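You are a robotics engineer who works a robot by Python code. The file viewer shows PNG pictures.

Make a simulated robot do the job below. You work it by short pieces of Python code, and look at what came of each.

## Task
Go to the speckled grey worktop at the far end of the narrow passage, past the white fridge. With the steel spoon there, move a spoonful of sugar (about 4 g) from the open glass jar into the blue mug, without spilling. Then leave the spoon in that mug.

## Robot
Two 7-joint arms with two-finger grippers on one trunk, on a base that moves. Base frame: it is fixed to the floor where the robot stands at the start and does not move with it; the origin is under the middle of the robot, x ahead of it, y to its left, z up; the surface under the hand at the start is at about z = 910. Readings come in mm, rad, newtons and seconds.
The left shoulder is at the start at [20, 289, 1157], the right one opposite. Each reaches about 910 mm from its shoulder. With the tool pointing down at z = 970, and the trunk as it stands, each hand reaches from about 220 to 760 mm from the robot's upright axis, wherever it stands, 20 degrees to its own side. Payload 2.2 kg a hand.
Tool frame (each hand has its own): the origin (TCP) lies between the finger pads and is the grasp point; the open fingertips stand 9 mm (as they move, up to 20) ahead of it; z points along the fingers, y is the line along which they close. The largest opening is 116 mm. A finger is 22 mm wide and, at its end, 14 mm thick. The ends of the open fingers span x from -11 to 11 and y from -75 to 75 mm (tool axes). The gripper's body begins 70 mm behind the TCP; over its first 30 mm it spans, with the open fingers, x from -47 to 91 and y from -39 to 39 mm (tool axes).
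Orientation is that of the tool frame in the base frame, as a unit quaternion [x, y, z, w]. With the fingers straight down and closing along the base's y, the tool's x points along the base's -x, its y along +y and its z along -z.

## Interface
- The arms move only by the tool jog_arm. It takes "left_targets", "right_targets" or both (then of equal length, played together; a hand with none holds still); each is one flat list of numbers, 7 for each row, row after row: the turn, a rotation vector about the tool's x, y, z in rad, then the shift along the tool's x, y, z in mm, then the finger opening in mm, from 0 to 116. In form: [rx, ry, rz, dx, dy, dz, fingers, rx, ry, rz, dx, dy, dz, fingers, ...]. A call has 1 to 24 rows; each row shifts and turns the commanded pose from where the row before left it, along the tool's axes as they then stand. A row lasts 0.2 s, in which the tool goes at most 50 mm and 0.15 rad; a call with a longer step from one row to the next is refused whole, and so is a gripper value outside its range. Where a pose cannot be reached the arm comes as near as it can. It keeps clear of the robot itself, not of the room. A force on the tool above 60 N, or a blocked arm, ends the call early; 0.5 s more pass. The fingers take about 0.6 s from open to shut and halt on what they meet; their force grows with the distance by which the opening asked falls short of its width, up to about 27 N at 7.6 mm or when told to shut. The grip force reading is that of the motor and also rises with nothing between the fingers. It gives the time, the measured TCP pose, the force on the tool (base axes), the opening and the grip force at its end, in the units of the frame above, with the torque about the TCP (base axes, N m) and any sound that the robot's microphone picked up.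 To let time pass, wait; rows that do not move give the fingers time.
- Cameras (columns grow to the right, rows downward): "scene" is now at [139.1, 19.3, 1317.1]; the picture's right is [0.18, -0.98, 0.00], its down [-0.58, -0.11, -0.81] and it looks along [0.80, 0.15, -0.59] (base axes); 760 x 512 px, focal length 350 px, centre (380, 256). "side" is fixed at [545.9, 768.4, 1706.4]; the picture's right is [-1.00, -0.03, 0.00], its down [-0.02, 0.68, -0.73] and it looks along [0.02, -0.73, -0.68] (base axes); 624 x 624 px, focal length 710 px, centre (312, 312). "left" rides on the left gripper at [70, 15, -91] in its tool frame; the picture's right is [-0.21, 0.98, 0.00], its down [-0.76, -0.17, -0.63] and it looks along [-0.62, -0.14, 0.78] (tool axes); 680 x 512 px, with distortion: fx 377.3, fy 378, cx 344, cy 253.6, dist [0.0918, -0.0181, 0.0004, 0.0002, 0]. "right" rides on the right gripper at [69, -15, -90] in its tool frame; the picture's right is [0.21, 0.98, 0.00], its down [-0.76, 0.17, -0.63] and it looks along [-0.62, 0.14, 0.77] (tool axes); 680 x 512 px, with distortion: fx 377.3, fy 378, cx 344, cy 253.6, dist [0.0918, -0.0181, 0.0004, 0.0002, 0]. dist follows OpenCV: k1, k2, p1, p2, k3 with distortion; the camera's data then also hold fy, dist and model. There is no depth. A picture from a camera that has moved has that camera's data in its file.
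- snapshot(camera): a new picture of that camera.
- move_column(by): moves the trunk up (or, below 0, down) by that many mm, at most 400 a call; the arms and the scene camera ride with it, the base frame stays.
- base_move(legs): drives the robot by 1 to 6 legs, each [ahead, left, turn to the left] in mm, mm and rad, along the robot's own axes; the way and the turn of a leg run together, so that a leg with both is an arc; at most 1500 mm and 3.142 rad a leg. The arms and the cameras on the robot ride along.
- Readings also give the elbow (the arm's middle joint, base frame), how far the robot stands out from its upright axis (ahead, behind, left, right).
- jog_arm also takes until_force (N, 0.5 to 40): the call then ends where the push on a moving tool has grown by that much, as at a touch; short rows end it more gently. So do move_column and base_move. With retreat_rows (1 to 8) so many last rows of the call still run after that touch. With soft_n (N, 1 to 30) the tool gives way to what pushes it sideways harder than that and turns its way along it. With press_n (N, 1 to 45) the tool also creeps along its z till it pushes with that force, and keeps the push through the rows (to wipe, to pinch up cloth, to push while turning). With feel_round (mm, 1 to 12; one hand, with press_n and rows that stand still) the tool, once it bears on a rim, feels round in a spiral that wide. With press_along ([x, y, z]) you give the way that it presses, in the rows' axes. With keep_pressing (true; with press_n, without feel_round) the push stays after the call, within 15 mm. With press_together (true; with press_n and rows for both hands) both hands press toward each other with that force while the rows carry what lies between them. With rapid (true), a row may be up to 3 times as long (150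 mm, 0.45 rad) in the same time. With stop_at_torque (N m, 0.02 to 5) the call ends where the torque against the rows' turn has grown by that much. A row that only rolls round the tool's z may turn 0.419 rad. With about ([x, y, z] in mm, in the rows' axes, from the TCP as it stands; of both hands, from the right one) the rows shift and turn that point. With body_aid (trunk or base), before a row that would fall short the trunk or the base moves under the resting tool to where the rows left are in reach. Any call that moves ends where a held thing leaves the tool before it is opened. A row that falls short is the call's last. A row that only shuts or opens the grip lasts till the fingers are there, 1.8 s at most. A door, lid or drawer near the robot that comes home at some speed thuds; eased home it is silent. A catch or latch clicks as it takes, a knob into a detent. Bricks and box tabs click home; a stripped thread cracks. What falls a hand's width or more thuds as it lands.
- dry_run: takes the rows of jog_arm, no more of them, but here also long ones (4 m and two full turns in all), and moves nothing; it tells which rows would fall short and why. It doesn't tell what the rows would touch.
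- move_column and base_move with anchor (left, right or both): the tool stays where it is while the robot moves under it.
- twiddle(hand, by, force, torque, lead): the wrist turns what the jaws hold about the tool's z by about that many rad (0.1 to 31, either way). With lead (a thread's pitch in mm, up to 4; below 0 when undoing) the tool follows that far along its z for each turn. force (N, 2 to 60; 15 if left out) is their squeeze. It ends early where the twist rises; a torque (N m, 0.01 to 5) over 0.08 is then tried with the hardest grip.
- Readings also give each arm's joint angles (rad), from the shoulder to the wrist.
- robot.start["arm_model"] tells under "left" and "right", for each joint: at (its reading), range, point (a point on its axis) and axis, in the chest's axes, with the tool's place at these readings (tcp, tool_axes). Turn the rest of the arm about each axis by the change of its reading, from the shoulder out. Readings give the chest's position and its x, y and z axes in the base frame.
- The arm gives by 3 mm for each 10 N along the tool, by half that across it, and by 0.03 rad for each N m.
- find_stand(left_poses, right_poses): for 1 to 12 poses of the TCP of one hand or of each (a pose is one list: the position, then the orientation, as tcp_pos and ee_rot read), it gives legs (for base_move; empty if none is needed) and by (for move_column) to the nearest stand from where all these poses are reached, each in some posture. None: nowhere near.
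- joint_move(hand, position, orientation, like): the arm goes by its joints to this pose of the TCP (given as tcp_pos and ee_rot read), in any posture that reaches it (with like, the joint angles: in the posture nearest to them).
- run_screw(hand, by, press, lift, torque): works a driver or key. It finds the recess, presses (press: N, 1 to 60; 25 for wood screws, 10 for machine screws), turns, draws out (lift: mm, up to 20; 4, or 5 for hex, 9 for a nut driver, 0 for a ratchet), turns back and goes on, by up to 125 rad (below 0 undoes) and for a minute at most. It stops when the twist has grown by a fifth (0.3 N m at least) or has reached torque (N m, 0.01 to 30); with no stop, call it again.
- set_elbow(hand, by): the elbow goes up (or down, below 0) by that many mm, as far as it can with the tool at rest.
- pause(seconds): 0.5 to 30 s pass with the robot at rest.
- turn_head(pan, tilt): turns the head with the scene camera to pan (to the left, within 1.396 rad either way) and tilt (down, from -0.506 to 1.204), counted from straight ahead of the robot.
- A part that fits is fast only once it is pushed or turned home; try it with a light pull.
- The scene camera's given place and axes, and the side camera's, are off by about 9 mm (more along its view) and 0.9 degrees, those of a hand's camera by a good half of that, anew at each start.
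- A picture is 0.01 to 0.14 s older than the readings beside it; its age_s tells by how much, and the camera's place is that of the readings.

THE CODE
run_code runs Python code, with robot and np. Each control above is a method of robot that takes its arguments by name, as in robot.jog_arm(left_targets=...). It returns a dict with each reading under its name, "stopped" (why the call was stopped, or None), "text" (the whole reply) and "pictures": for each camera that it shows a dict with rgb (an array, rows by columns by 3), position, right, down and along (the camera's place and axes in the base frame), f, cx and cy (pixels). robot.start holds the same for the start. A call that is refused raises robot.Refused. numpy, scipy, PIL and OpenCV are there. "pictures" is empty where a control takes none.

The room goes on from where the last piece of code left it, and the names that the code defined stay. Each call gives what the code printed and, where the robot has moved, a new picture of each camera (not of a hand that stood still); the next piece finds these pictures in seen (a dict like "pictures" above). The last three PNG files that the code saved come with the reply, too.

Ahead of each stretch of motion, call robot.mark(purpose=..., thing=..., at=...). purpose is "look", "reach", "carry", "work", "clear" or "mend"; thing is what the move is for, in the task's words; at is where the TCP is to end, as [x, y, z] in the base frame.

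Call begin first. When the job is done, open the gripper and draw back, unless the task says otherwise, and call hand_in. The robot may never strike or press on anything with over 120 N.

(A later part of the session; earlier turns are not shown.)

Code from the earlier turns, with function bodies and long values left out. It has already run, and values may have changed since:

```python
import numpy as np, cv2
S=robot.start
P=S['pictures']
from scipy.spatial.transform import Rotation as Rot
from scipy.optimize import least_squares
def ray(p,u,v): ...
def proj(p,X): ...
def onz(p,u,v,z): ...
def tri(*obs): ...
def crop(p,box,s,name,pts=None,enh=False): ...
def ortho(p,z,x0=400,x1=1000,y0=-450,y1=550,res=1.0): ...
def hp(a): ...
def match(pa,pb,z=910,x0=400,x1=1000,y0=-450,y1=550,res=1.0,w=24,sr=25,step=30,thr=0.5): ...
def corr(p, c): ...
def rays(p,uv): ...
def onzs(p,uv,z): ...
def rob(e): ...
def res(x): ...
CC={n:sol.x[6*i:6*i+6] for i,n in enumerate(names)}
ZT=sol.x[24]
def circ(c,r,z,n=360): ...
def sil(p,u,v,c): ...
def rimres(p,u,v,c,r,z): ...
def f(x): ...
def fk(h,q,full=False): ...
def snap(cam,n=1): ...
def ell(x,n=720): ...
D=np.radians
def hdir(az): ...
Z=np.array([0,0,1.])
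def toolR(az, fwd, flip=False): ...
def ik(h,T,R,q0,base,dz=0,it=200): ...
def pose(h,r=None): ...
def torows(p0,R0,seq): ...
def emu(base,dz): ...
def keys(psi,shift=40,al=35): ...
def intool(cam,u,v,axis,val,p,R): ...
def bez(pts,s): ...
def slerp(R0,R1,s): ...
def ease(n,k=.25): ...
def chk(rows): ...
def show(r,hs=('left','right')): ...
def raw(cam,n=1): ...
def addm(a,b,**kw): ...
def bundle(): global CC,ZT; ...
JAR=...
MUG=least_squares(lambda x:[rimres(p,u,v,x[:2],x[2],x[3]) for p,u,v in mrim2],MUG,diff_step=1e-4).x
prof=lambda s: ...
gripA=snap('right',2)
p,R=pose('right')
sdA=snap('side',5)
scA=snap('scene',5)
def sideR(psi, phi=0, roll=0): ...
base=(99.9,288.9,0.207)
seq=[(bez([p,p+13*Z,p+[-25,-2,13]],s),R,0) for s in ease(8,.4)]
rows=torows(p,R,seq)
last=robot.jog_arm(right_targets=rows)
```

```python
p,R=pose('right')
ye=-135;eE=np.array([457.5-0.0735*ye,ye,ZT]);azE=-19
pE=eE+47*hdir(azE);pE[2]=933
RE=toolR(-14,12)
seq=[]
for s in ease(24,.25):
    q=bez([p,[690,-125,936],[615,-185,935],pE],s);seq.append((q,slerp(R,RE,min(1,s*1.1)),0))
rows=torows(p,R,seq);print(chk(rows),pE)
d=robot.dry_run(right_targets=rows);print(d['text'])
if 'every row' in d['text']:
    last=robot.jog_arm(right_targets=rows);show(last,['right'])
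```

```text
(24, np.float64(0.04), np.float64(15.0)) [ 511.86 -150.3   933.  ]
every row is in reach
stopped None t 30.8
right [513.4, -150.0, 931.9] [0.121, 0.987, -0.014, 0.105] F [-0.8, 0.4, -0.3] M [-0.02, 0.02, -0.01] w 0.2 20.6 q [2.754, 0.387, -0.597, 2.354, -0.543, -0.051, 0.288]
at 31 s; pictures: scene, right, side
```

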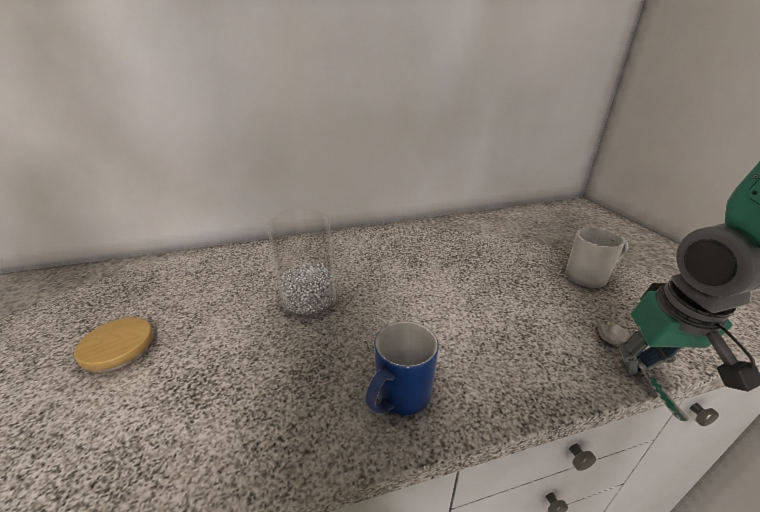

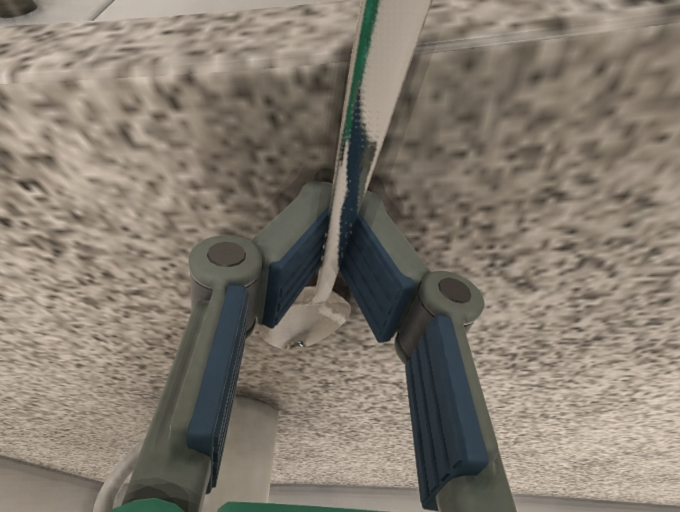

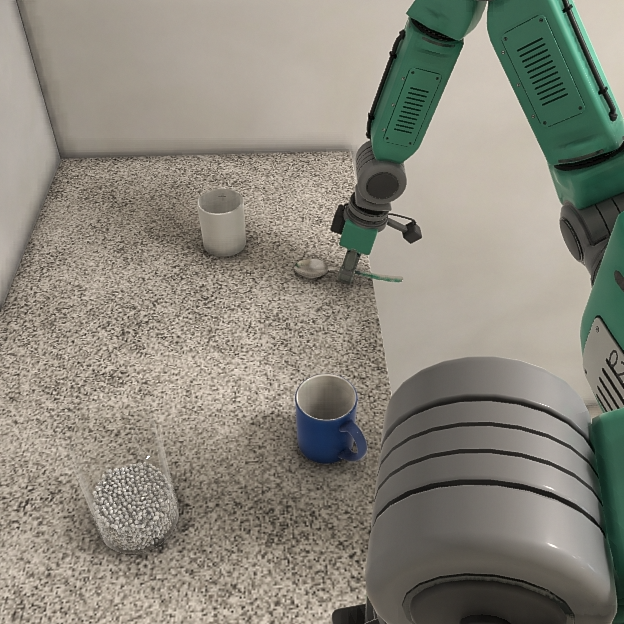

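```python
p,R=pose('right')
sdB=snap('side',5);scB=snap('scene',5);rB=snap('right',2)
crop(sdB,(285,245,415,300),8,'a.png');crop(scB,(585,305,700,430),8,'b.png');crop(rB,(250,270,365,360),8,'c.png')
print('edge',[onz(rB,u,v,ZT) for u,v in[(10,83),(200,74),(450,50),(660,27)]])
```

```text
edge [array([ 475.31, -230.12,  912.37]), array([ 471.86, -183.11,  912.37]), array([ 466.83, -124.77,  912.37]), array([464.21, -83.59, 912.37])]
at 31 s; pictures: a.png, b.png, c.png
```

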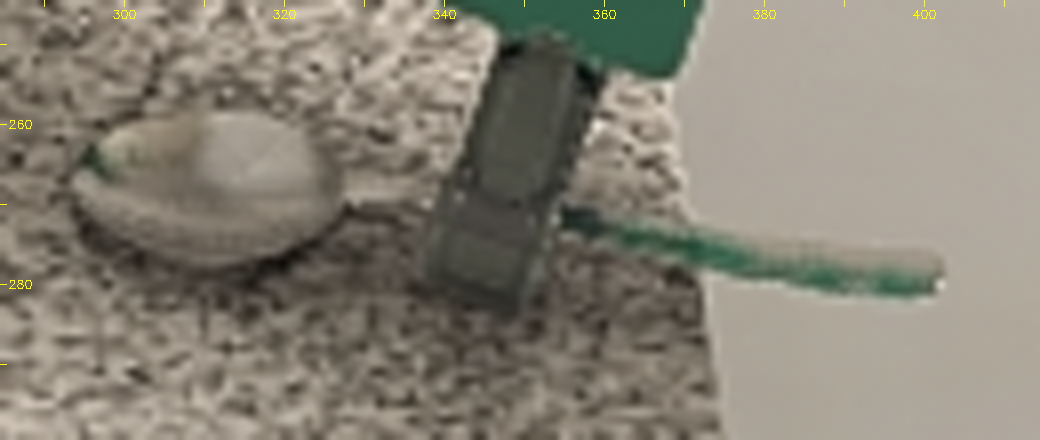

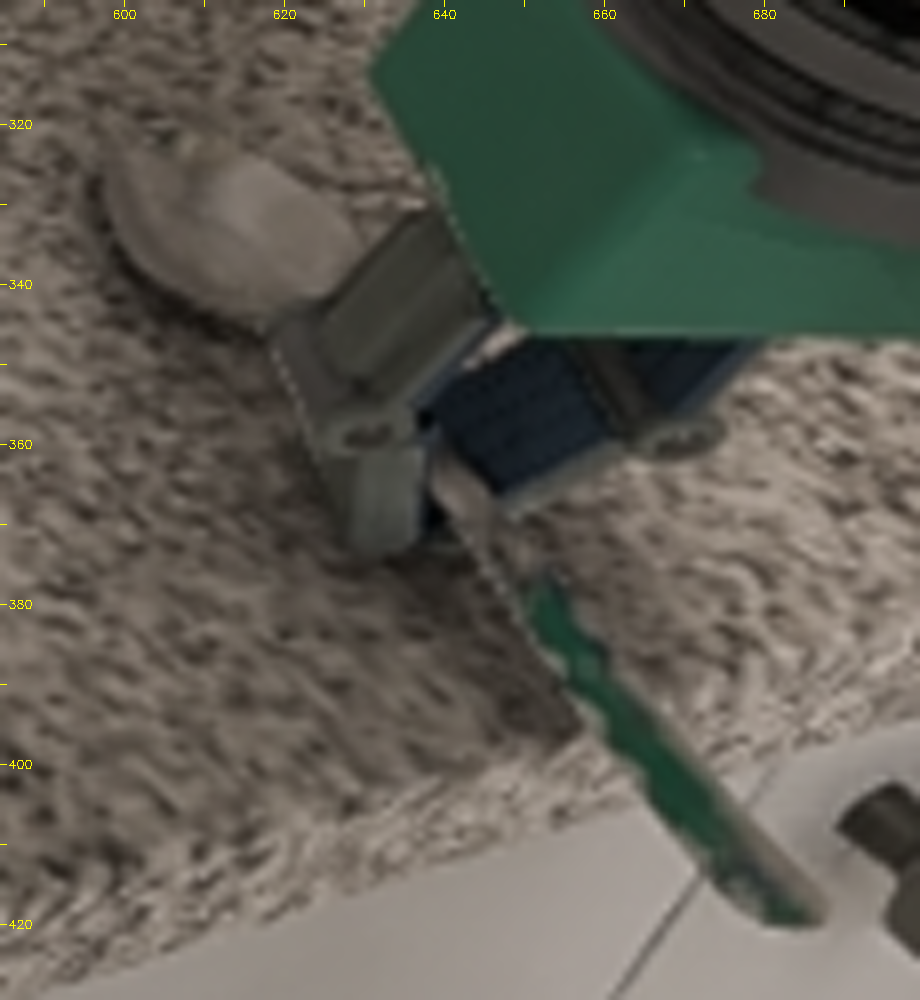

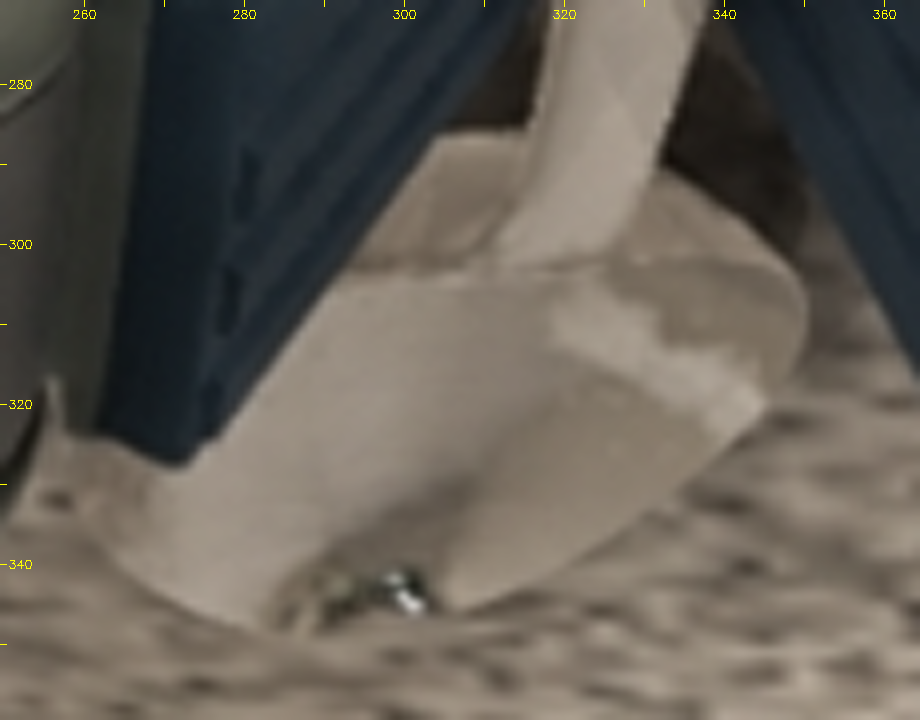

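```python
e_=tri((sdB,402.5,278.7),(scB,685,420));n_=tri((sdB,327.5,268.3),(rB,317,302.5));t_=tri((sdB,293.5,264.5),(scB,599,320),(rB,291,349))
print(e_,n_,t_)
v=t_[0]-e_[0];print(np.linalg.norm(v),np.degrees(np.arctan2(v[1],v[0])))
edge_d=lambda X:(X[0]-(457.5-0.0735*X[1]))*np.cos(D(4.2))
print(edge_d(e_[0]),edge_d(t_[0]),edge_d(p))
```

```text
(array([ 422.44, -129.68,  935.27]), [0.3, 0.3]) (array([ 547.15, -159.9 ,  930.02]), [0.1, 0.1]) (array([ 608.55, -176.57,  920.78]), [3.3, 5.0, 2.4])
192.475072447952 -14.141026126235328
-44.47360925438431 137.70194053447483 44.75448716544756
at 31 s; pictures: none, as the robot has not moved
```

```python
s_=hdir(-14)
a=p-5*s_-1.0*Z
seq=[(p-2.5*s_-.5*Z,R,0),(a,R,4),(a,R,9),(a,R,16),(a,R,26),(a,R,32),(a+4*Z,R,32),(a+14*Z,R,32),(a+26*Z-3*s_,R,32),(a+33*Z-6*s_,R,32)]
rows=torows(p,R,seq);print(chk(rows))
d=robot.dry_run(right_targets=rows);print(d['text'])
robot.mark(purpose="clear",thing="steel spoon, laid with its handle over the edge",at=[float(x) for x in seq[-1][0]])
last=robot.jog_arm(right_targets=rows);show(last,['right'])
```

```text
(10, np.float64(0.0), np.float64(12.4))
every row is in reach
stopped None t 33.5
right [502.5, -147.8, 963.1] [0.12, 0.987, -0.014, 0.103] F [-0.5, 0.3, 0.0] M [-0.05, 0.0, 0.01] w 30.5 0.0 q [2.88, 0.36, -0.62, 2.388, -0.539, -0.145, 0.271]
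at 33 s; pictures: scene, right, side
```

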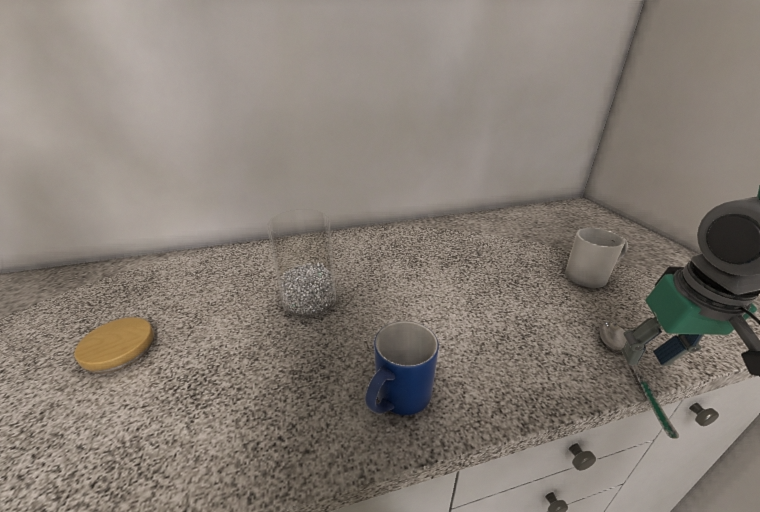

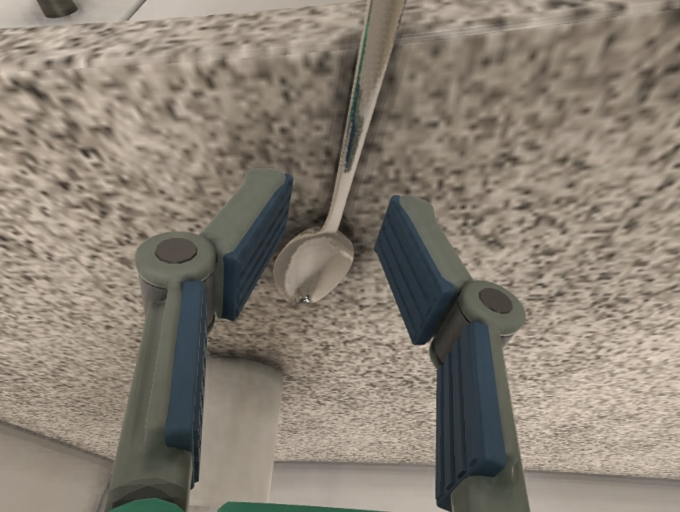

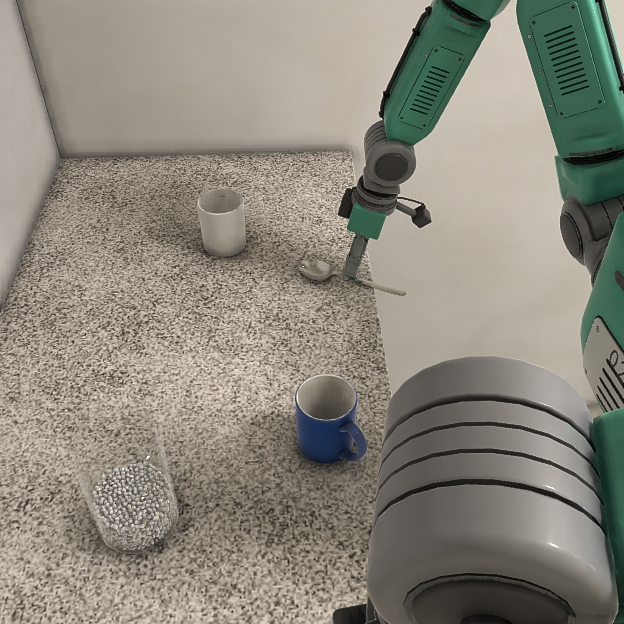

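```python
p,R=pose('right')
sdC=snap('side',6);scC=snap('scene',6);rC=snap('right',3)
crop(sdC,(290,250,415,305),8,'a.png');crop(scC,(590,310,695,445),8,'b.png');crop(rC,(265,210,365,315),9,'c.png')
```

```text
at 33 s; pictures: a.png, b.png, c.png
```

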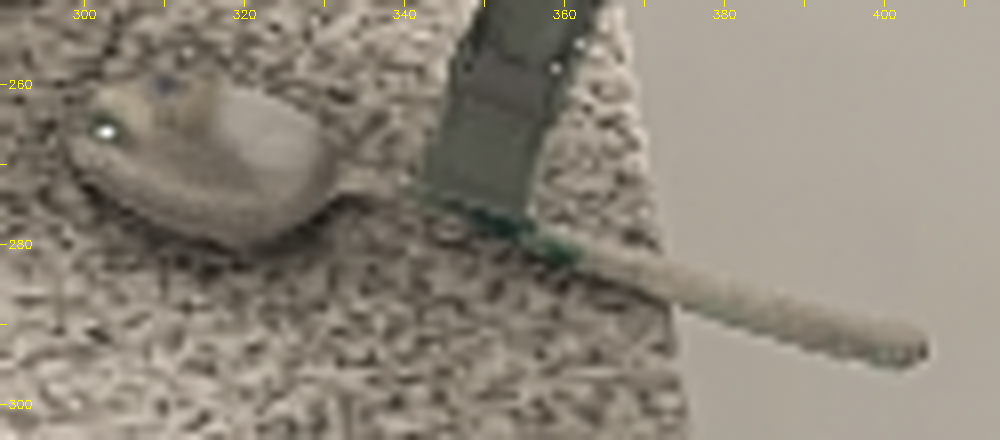

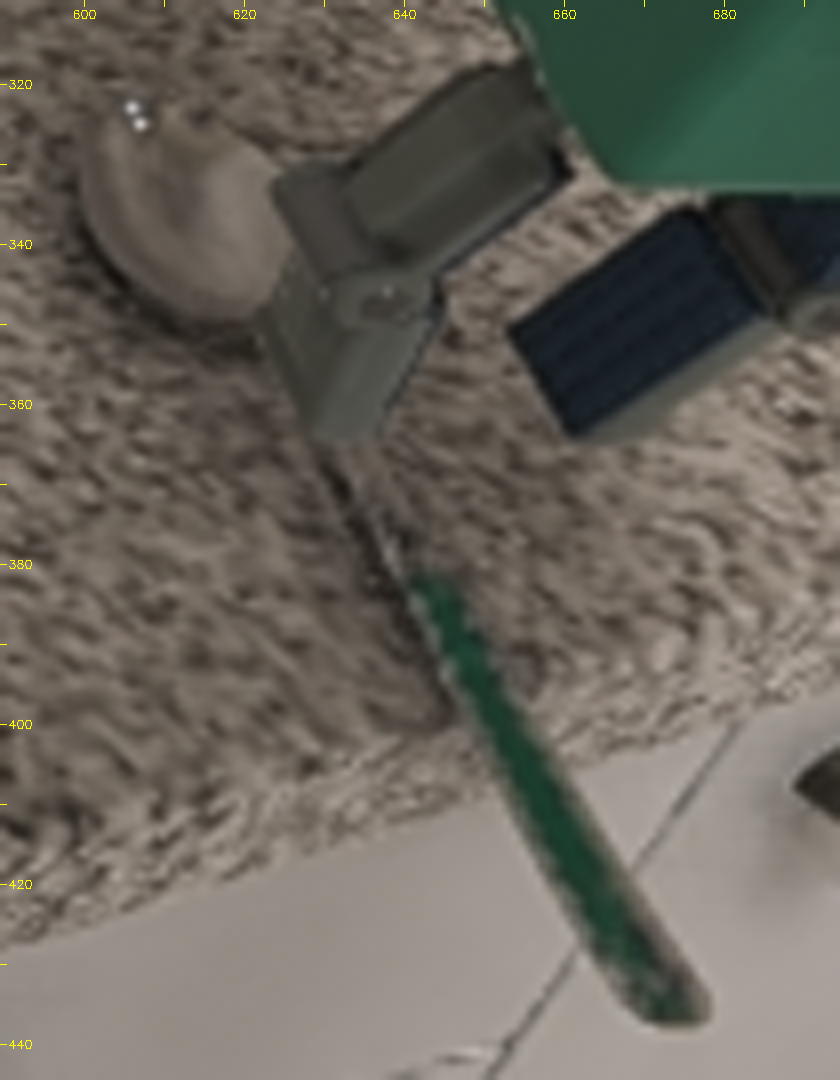

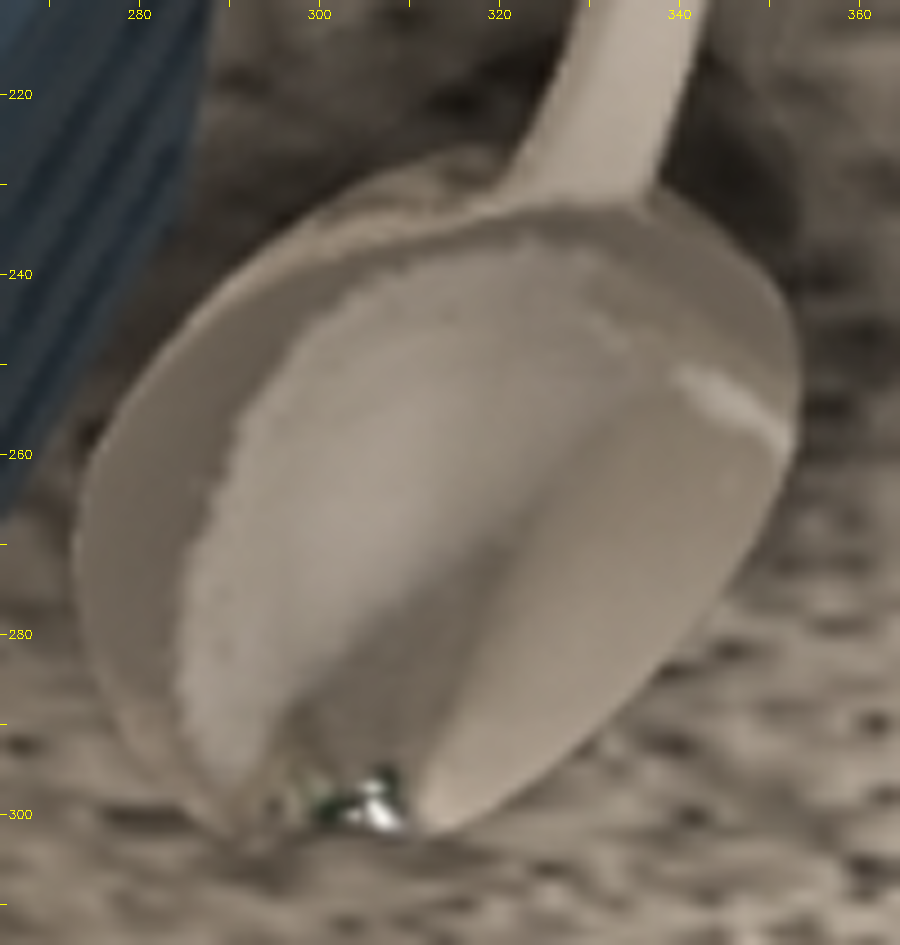

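```python
eC=tri((sdC,405.5,293.6),(scC,675,437.3));nC=tri((sdC,331.5,271.5),(rC,328,232.7));print(eC,nC)
bw=[(rC,*q) for q in[(272.7,271),(277,256),(288,243),(303,236),(318,233.3),(338,232),(349,239),(353.5,251),(349,267),(338,283),(325,295),(313,302),(300,304),(287,301),(276,288)]]
bw+=[(sdC,*q) for q in[(298,266),(302,273),(310,278.5),(319,280.7),(327,277.5),(331.5,271),(329,265),(322,261),(312,259),(303,260)]]
bw+=[(scC,*q) for q in[(599.7,332),(602,340),(608,347),(616,350),(621,328),(613,324),(604,323)]]
s=least_squares(lambda x:[np.min(np.linalg.norm(proj(p,ell(x))-[u,v],axis=1)) for p,u,v in bw]+[(x[6]-29.5)*2,(x[7]-19.3)*2],[570,-165,926,-.25,-0.05,-0.3,29.5,19.3],x_scale=[1,1,1,.03,.03,.03,1,1])
print(s.x,np.degrees(s.x[3:6]),np.abs(s.fun).mean());EC=s.x
v=EC[:3]-eC[0];print('chord',np.linalg.norm(v),np.degrees(np.arctan2(v[1],v[0])),np.degrees(np.arcsin(v[2]/np.linalg.norm(v))),edge_d(eC[0]))
sdl2=np.array([(405,293.5),(400,292.7),(390,290),(380,287.3),(370,284),(360,280.5)])
for u,v_ in[(672,432),(666,423),(659,412),(652,400),(645,387)]:
    X,e=min((tri((scC,u,v_),(sdC,a,np.interp(a,sdl2[::-1,0],sdl2[::-1,1]))) for a in np.arange(358,406,.1)),key=lambda t:t[1][0])
    print(X,np.linalg.norm(X-eC[0]).round(1),edge_d(X).round(1))
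```

```text
(array([ 416.12, -120.44,  911.55]), [0.5, 0.5]) (array([ 539.91, -155.96,  925.67]), [0.7, 0.7])
[ 569.18 -165.16  923.77   -0.28   -0.06   -0.28   29.4    19.88] [-15.79  -3.29 -16.23] 0.8100644820530549
chord 159.92711088943324 -16.287359153106532 4.38206808832226 -50.09320574449561
[ 425.99 -130.86  904.1 ] 16.2 -41.0
[ 436.19 -130.85  907.46] 23.0 -30.8
[ 449.62 -132.51  910.48] 35.6 -17.6
[ 465.15 -135.9   913.26] 51.4 -2.3
[ 482.42 -139.96  917.04] 69.3 14.6
at 33 s; pictures: none, as the robot has not moved
```

```python
def box(x0,x1,y0,y1,z0,z1,st=6):
    g=[np.linspace(a,b,max(2,int(abs(b-a)/st)+1)) for a,b in((x0,x1),(y0,y1),(z0,z1))]
    X=np.array(np.meshgrid(*g)).reshape(3,-1).T
    return X[np.isin(X[:,0],[x0,x1])|np.isin(X[:,1],[y0,y1])|np.isin(X[:,2],[z0,z1])]
def gpts(w,hand='right'):
    tip=w/2+ (0 if w<60 else 6);kn=23+w*0.325;kz=np.interp(w,[0,32,70,114],[-25,-26,-30,-40]);tz=np.interp(w,[0,50,114],[19,20,9])
    L=[box(-25,28,-36,36,-125,-72),box(-47,-25,-26,26,-141,-92),box(59,93,*((-29,-2) if hand=='right' else (2,29)),-133,-90)]
    for sg in(1,-1):
        for t in np.linspace(0,1,10):
            yc=(tip+7)*(1-t)+kn*t;zc=tz*(1-t)+kz*t;L.append(box(-11,11,sg*(yc-7-3*t),sg*(yc+7+3*t),zc-.1,zc))
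            yc=kn*(1-t)+24.5*t;zc=kz*(1-t)-73*t;L.append(box(-11,11,sg*(yc-9),sg*(yc+7),zc-.1,zc))
    a=np.linspace(0,2*np.pi,40)
    for z,r in[(-125,38),(-150,38),(-170,45),(-190,60),(-208,65),(-230,60)]: L.append(np.c_[r*np.cos(a),r*np.sin(a),np.full(40,z)])
    return np.vstack(L)
def slab(X):
    d=(X[:,0]-(457.5-0.0735*X[:,1]))*np.cos(D(4.2));a=np.maximum(-d,0);b=X[:,2]-ZT
    return np.where((a==0)&(b<0),b,np.hypot(a,np.maximum(b,0))).min()
azS=-16.2;sS=hdir(azS);spl=np.array([eC[0]+m*sS+(prof(m)-2)*Z for m in np.arange(0,187,3)])
from scipy.spatial.distance import cdist
Rs=sideR(azS,-4,-17);pinch=eC[0]+17*sS+0.7*Z;pG=pinch-15.5*Rs[:,2];pre=pG-32*Rs[:,2]
seq=[(bez([p,p+[-55,-35,12],pre+[-8,-18,45],pre],s),slerp(R,Rs,s),32-8*s) for s in ease(16,.3)]
rows=torows(p,R,seq);print(chk(rows),pre)
for q,r_,w in seq+[(pG,Rs,24)]:
    X=gpts(w)@r_.T+q;print(q.round(),round(slab(X),1),round(cdist(X,spl).min(),1))
d=robot.dry_run(right_targets=rows+torows(pre,Rs,[(pG,Rs,24)]));print(d['text'])
```

```text
(16, np.float64(0.105), np.float64(12.7)) [ 418.85 -168.53  926.11]
[ 500. -150.  964.] 29.3 23.5
[ 494. -153.  965.] 29.2 24.4
[ 486. -158.  966.] 28.9 27.1
[ 476. -163.  968.] 29.1 31.9
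[ 465. -169.  969.] 30.0 38.4
[ 454. -173.  969.] 29.9 44.2
[ 445. -176.  968.] 30.6 48.6
[ 437. -178.  966.] 32.4 51.4
[ 430. -179.  963.] 34.3 52.5
[ 425. -179.  958.] 35.9 51.9
[ 421. -178.  953.] 36.8 48.8
[ 419. -176.  946.] 37.3 43.4
[ 418. -173.  939.] 36.6 38.3
[ 418. -171.  933.] 35.6 34.3
[ 418. -169.  928.] 34.7 31.7
[ 419. -169.  926.] 34.2 30.4
[ 428. -139.  917.] 22.9 12.5
every row is in reach
at 33 s; pictures: scene, side
```

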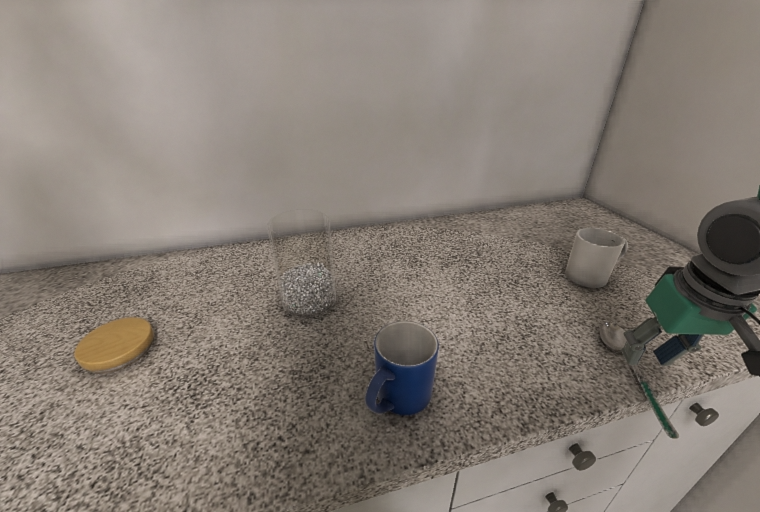

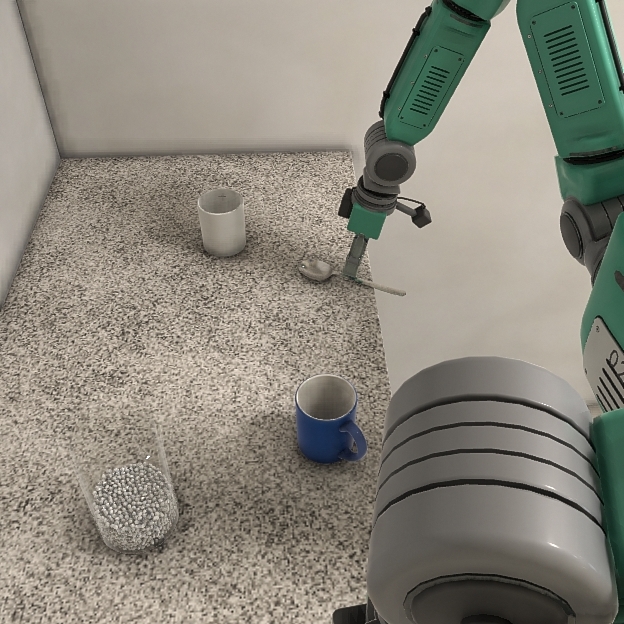

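```python
robot.mark(purpose="reach",thing="steel spoon, the flat end of its handle",at=[float(x) for x in pG])
last=robot.jog_arm(right_targets=rows);show(last,['right']);print(last['right_elbow'])
p,R=pose('right');rD=snap('right',2);sdD=snap('side',4)
print(np.degrees(Rot.from_matrix(R.T@Rs).as_rotvec()),R.T@(pinch-p))
crop(rD,(230,60,450,330),4,'a.png',proj(rD,spl))
crop(sdD,(340,230,460,320),8,'b.png')
```

```text
stopped None t 39.1
right [417.9, -169.2, 926.2] [0.093, 0.798, 0.584, 0.113] F [-0.3, -0.2, -1.2] M [-0.01, 0.01, -0.02] w 23.6 0.1 q [2.653, 0.955, -1.089, 1.96, 0.785, -1.435, -1.602]
[344.1, -272.7, 1317.3]
[-0.02  0.17  0.07] [-0.57  0.15 48.41]
at 39 s; pictures: scene, right, side, a.png, b.png
```

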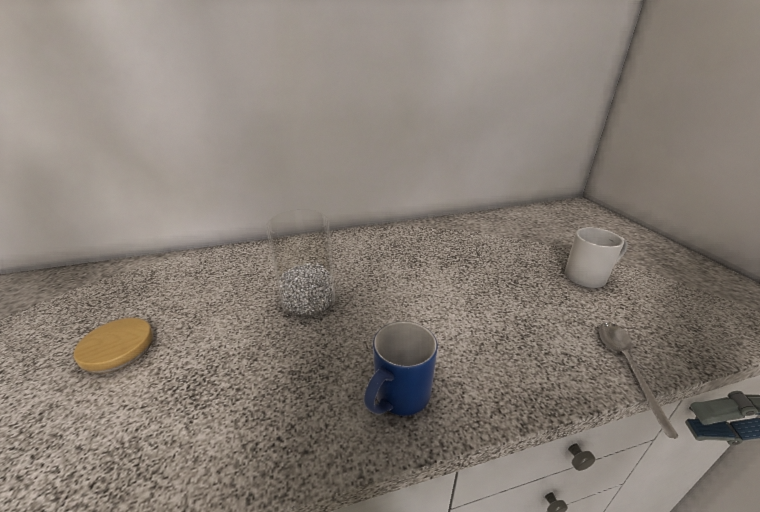

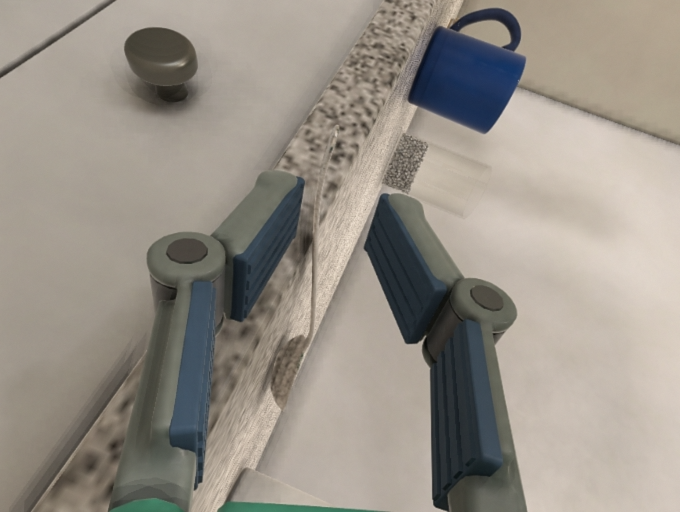

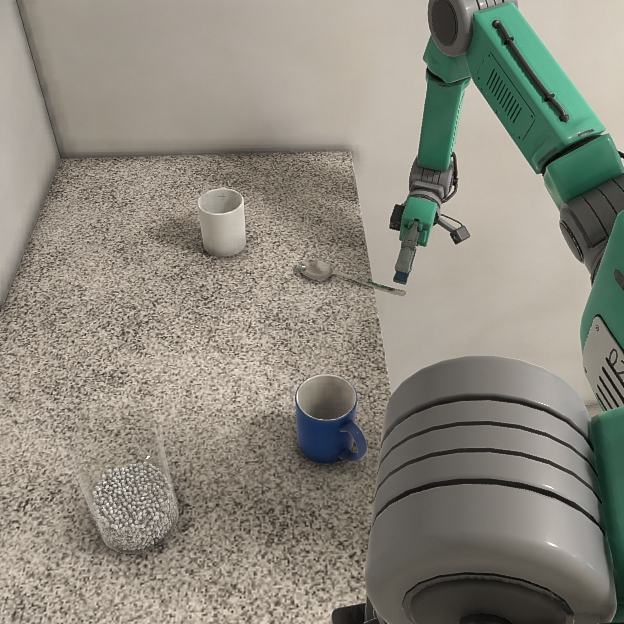

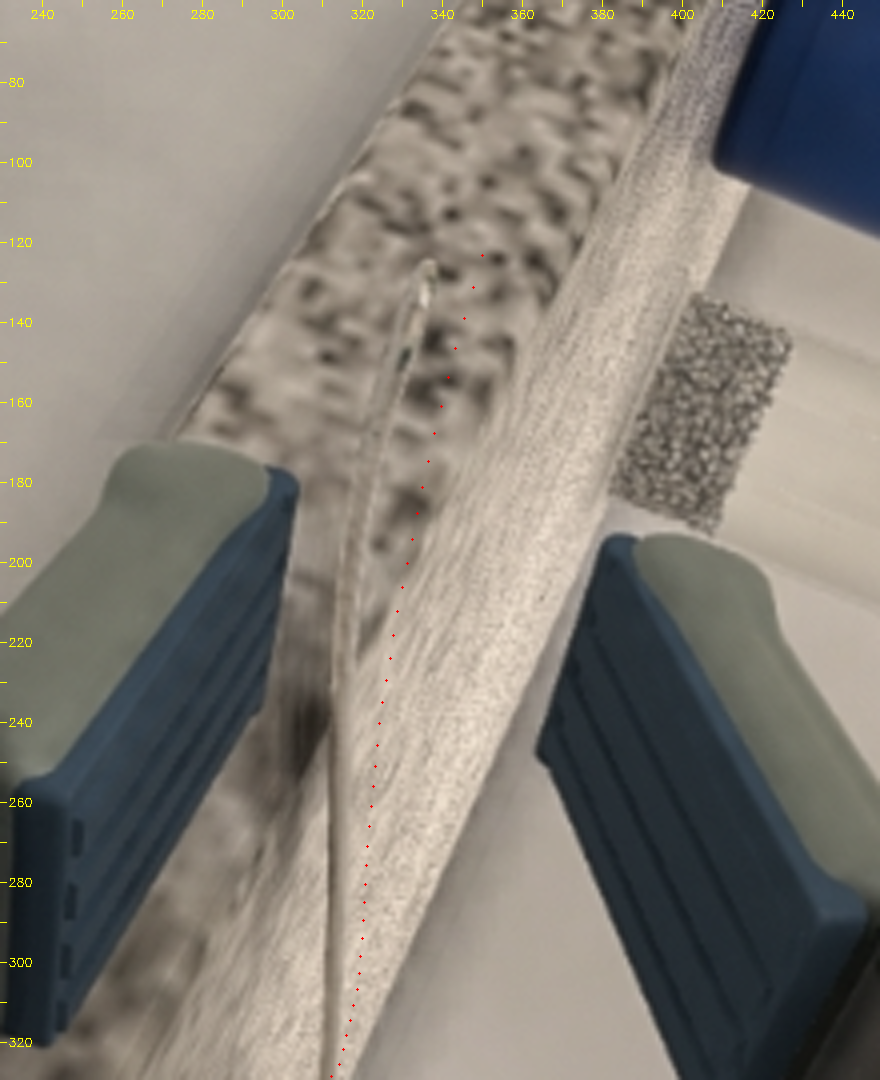

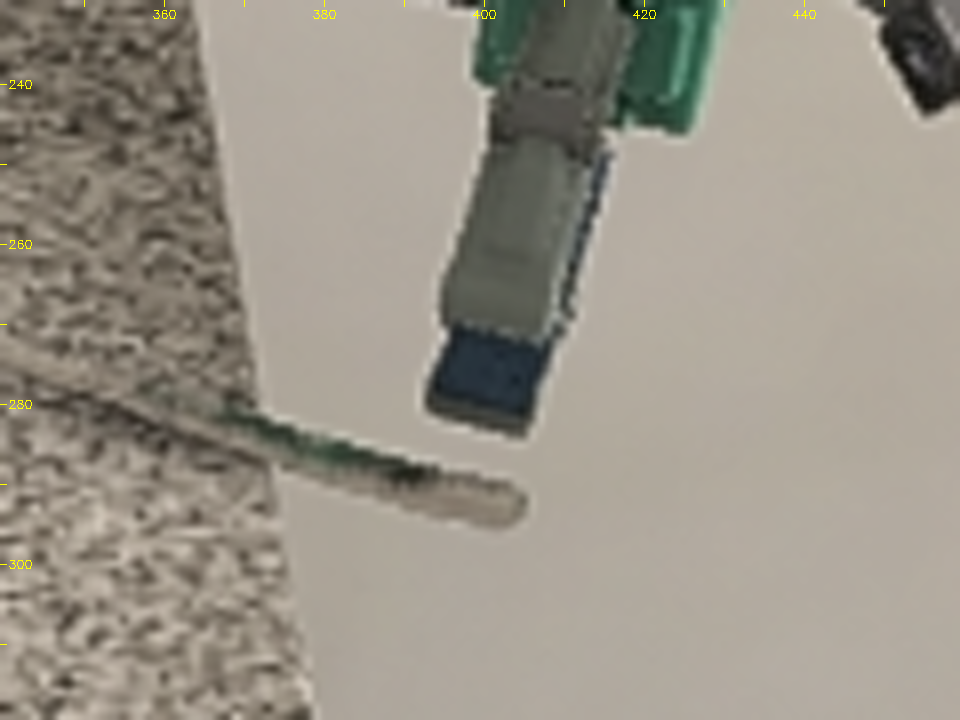

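```python
ys=np.arange(-140,200,6.)
pts=np.vstack([np.c_[457.5-0.0735*ys,ys,np.full(len(ys),ZT)],circ(MUG,MUG[2]+2,MUG[3],60),circ(MUG,MUG[2],ZT,60),circ(JAR,JAR[2],JAR[3],40),circ(JAR,JAR[2],ZT,40)])
crop(rD,(290,0,550,260),4,'a.png',proj(rD,pts))
crop(rD,(255,300,345,430),8,'b.png',proj(rD,ell(EC,60)))
X,e=tri((rD,337,125),(sdD,405.4,292.8));print('end',X,e,R.T@(X-p))
X,e=tri((rD,337,125),(snap('scene',3),675.5,437.3));print('end',X,e,R.T@(X-p))
for uv in[(393,280),(405.5,283.8)]:
    print('lower tip by side cam',intool(sdD,*uv,1,-14,p,R))
print('handle end by side cam',[intool(sdD,405.4,292.8,1,y,p,R) for y in(-6,-4,-2,0)])
crop(snap('scene',4),(650,380,760,460),9,'c.png')
```

```text
end [ 415.41 -125.26  908.19] [0.2, 0.2] [16.   -4.03 44.6 ]
end [ 416.4  -124.85  908.56] [1.0, 1.0] [15.15 -3.54 45.15]
lower tip by side cam [-11.61 -14.    20.06]
lower tip by side cam [ 10.71 -14.    21.07]
handle end by side cam [array([15.65, -6.  , 43.28]), array([15.78, -4.  , 44.49]), array([15.92, -2.  , 45.7 ]), array([16.06,  0.  , 46.91])]
at 39 s; pictures: a.png, b.png, c.png
```

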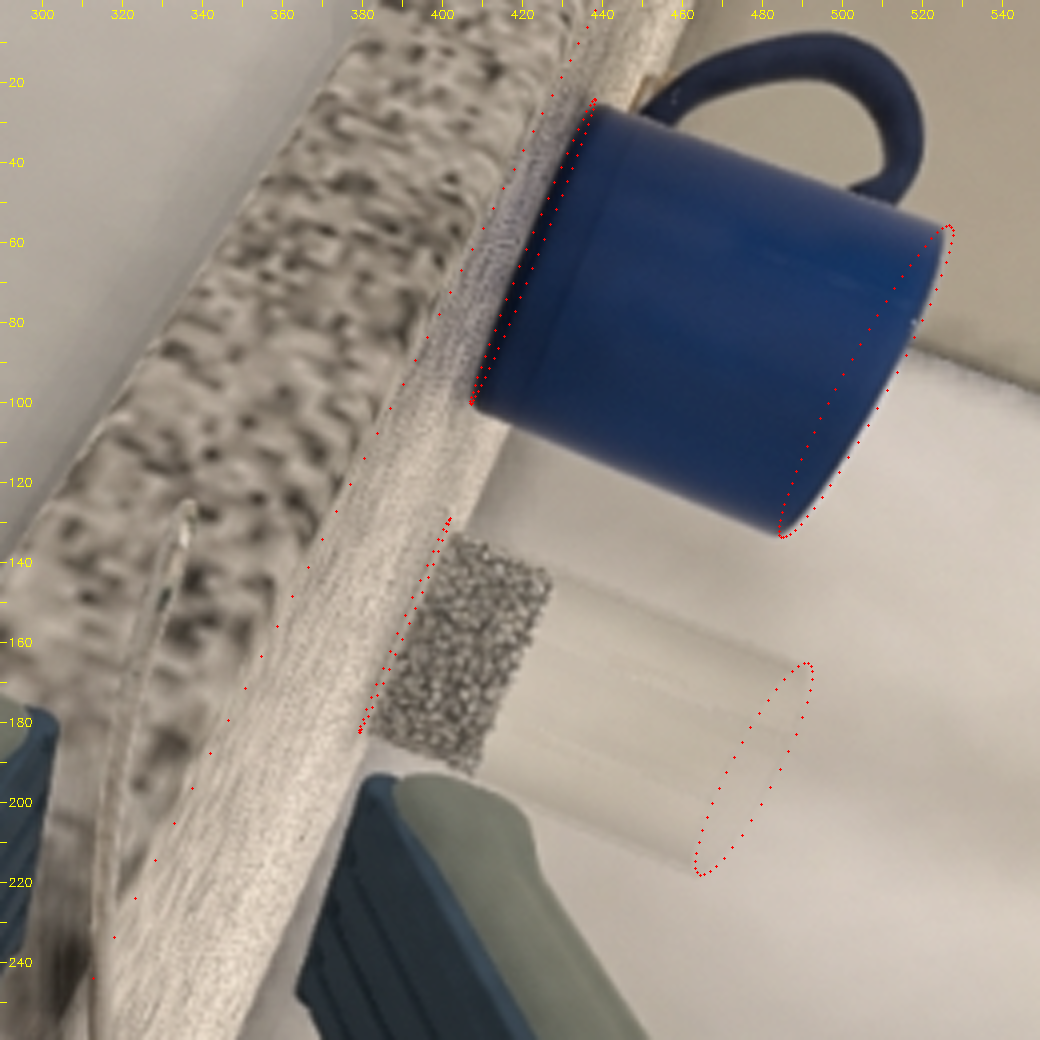

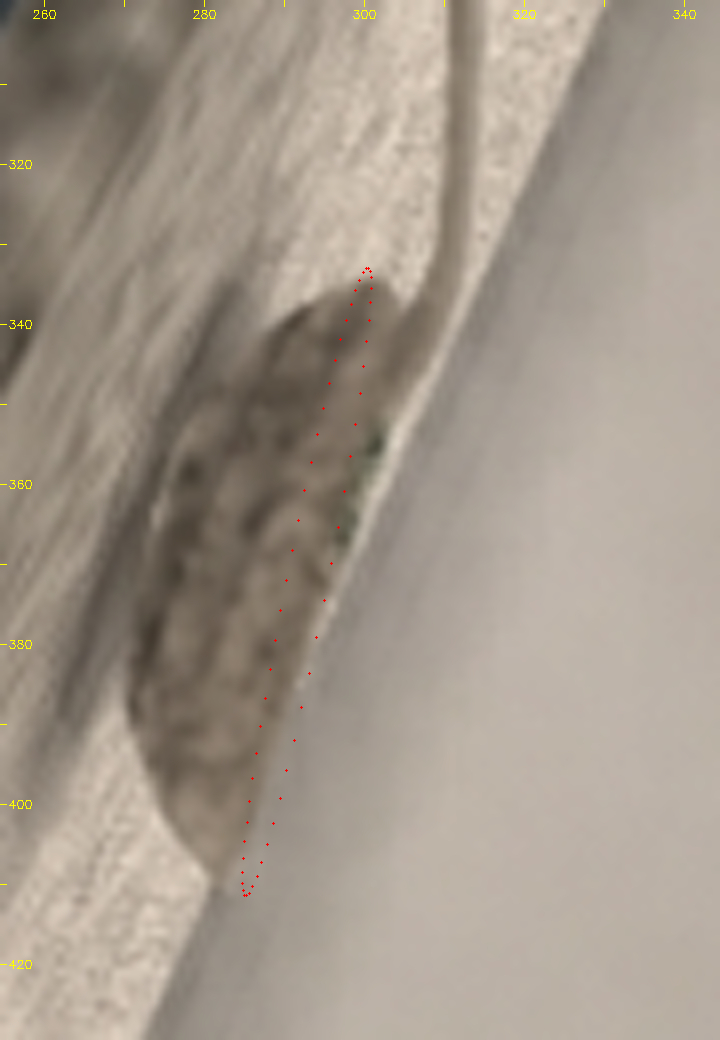

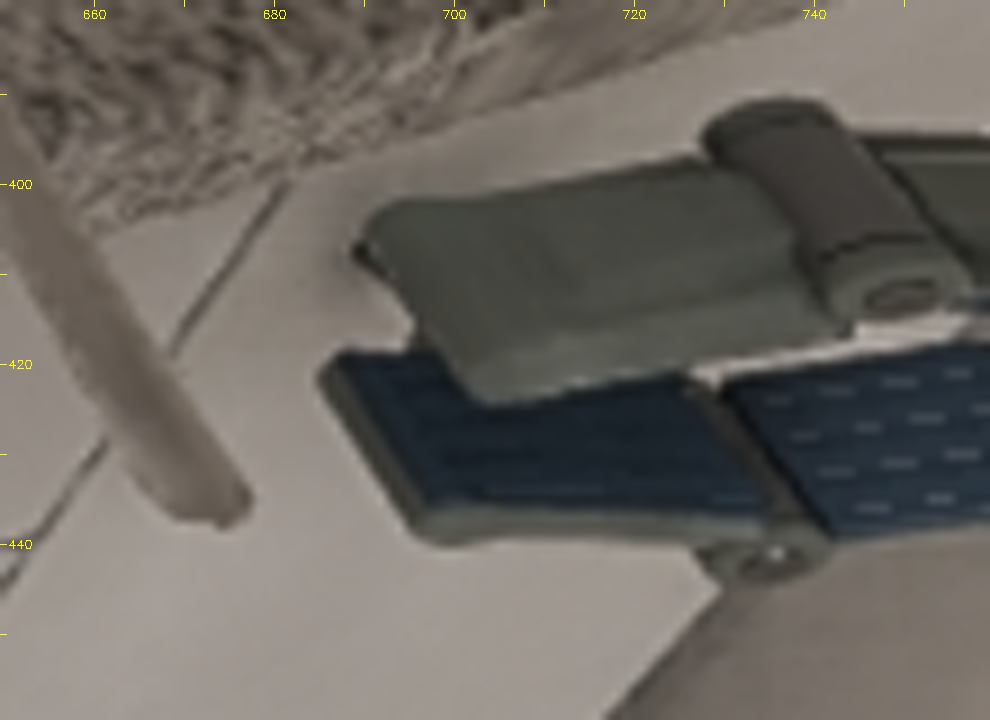

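```python
bt=R.T@(EC[:3]-p);print('bowl in tool',bt)
HL=[]
for u,v in[(335,130),(329,148),(324.5,165),(320,185),(316.5,210),(314,235),(313,260),(312.7,290),(312.3,320),(309,337)]:
    z=45
    for _ in range(4):
        X=intool(rD,u,v,2,z,p,R);z=45+(bt[2]-45)*(15.5-X[0])/(15.5-bt[0])
    HL.append(X);print(X)
HL=np.array(HL)
print('pads',intool(rD,303.5,181,0,10.5,p,R),intool(rD,380,196,0,10.5,p,R),intool(rD,294.5,237,0,-10.5,p,R),intool(rD,364,248,0,-10.5,p,R))
```

```text
bowl in tool [-143.49    1.39   48.14]
[14.2  -4.41 45.03]
[ 7.12 -5.21 45.17]
[ 0.05 -5.58 45.31]
[-8.85 -5.74 45.48]
[-20.86  -5.07  45.72]
[-34.13  -3.89  45.98]
[-48.8   -1.88  46.27]
[-68.68   1.32  46.66]
[-91.65   4.98  47.12]
[-106.66    5.63   47.41]
pads [ 10.5  -12.69  11.56] [10.5  10.67 11.49] [-10.5  -12.5   11.56] [-10.5   11.15  12.07]
at 39 s; pictures: none, as the robot has not moved
```

```python
MOUNT={}
for h in('left','right'):
    ps,Rs_=pose(h,S);c=P[h];Rc=np.c_[c['right'],c['down'],c['along']];U,_,Vt=np.linalg.svd(Rc);Rc=U@Vt
    MOUNT[h]=(Rs_.T@(c['position']-ps),Rs_.T@Rc);print(h,MOUNT[h][0])
def live(h,n=1):
    c=raw(h,n);Rc=np.c_[c['right'],c['down'],c['along']];U,_,Vt=np.linalg.svd(Rc);Rc=U@Vt
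    R=Rc@MOUNT[h][1].T
    return np.array(c['position'])-R@MOUNT[h][0],R,corr(c,CC[h])
print(p,R.T@(rD['position']-p))
p2,R2,rD=live('right',2);print(p2,R2.T@(rD['position']-p2),np.degrees(Rot.from_matrix(R.T@R2).as_rotvec()))
p,R=p2,R2
bt=R.T@(EC[:3]-p);print('bowl in tool',bt)
X,e=tri((rD,337,125),(sdD,405.4,292.8));et=R.T@(X-p);print('end',et)
HL=[]
for u,v in[(335,130),(329,148),(324.5,165),(320,185),(316.5,210),(314,235),(313,260),(312.7,290),(312.3,320),(309,337)]:
    z=et[2]
    for _ in range(4):
        X=intool(rD,u,v,2,z,p,R);z=et[2]+(bt[2]-et[2])*(et[0]-X[0])/(et[0]-bt[0])
    HL.append(X)
HL=np.array(HL);print(HL)
print('pads',intool(rD,303.5,181,0,10.5,p,R),intool(rD,380,196,0,10.5,p,R),intool(rD,294.5,237,0,-10.5,p,R),intool(rD,364,248,0,-10.5,p,R))
for uv in[(393,280),(405.5,283.8)]: print('lower tip by side cam',intool(sdD,*uv,1,-14,p,R))
```

```text
left [ 68.3   16.02 -90.73]
right [ 68.7  -14.48 -89.17]
[ 417.9 -169.2  926.2] [ 66.21 -13.57 -87.81]
[ 418.52 -171.19  924.94] [ 67.21 -11.78 -86.59] [ 0.09 -0.05 -0.12]
bowl in tool [-142.39    2.96   49.53]
end [17.11 -2.14 45.85]
[[  15.46   -2.54   45.89]
 [   8.39   -3.36   46.05]
 [   1.34   -3.74   46.21]
 [  -7.55   -3.91   46.42]
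 [ -19.55   -3.27   46.7 ]
 [ -32.82   -2.12   47.  ]
 [ -47.49   -0.13   47.34]
 [ -67.4     3.02   47.8 ]
 [ -90.42    6.64   48.33]
 [-105.46    7.26   48.68]]
pads [ 10.5  -10.84  14.78] [10.5  12.96 14.59] [-10.5  -10.7   14.27] [-10.5   13.28  14.69]
lower tip by side cam [-10.68 -14.    20.23]
lower tip by side cam [ 11.68 -14.    21.2 ]
at 39 s; pictures: none, as the robot has not moved
```

```python
tgt=p+R@np.array([1.0,-4.7,30.5]);R1=R@Rot.from_rotvec([0,D(1.2),D(0.8)]).as_matrix()
seq=[(p+R@np.array([1.0*s,-4.7*min(1,1.6*s),30.5*s]),slerp(R,R1,s),24-6*s) for s in ease(7,.35)]+[(tgt,R1,18)]
rows=torows(p,R,seq);print(chk(rows))
last=robot.jog_arm(right_targets=rows);show(last,['right'])
p,R,rE=live('right',2);print(p,tgt,R.T@(tgt-p))
scE=snap('scene',4);sdE=snap('side',4)
crop(rE,(260,110,420,300),5,'a.png');crop(scE,(630,375,740,460),9,'b.png');crop(sdE,(360,255,430,315),12,'c.png')
```

```text
(8, np.float64(0.005), np.float64(6.2))
stopped None t 41.2
right [426.5, -141.3, 912.7] [0.092, 0.798, 0.587, 0.1] F [0.6, -0.7, -0.1] M [0.02, -0.02, 0.0] w 17.4 0.0 q [2.63, 0.976, -1.002, 1.998, 0.791, -1.349, -1.581]
[ 424.23 -144.13  911.94] [ 426.34 -144.54  911.44] [-2.11 -0.54  0.33]
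at 41 s; pictures: scene, right, side, a.png, b.png, c.png
```

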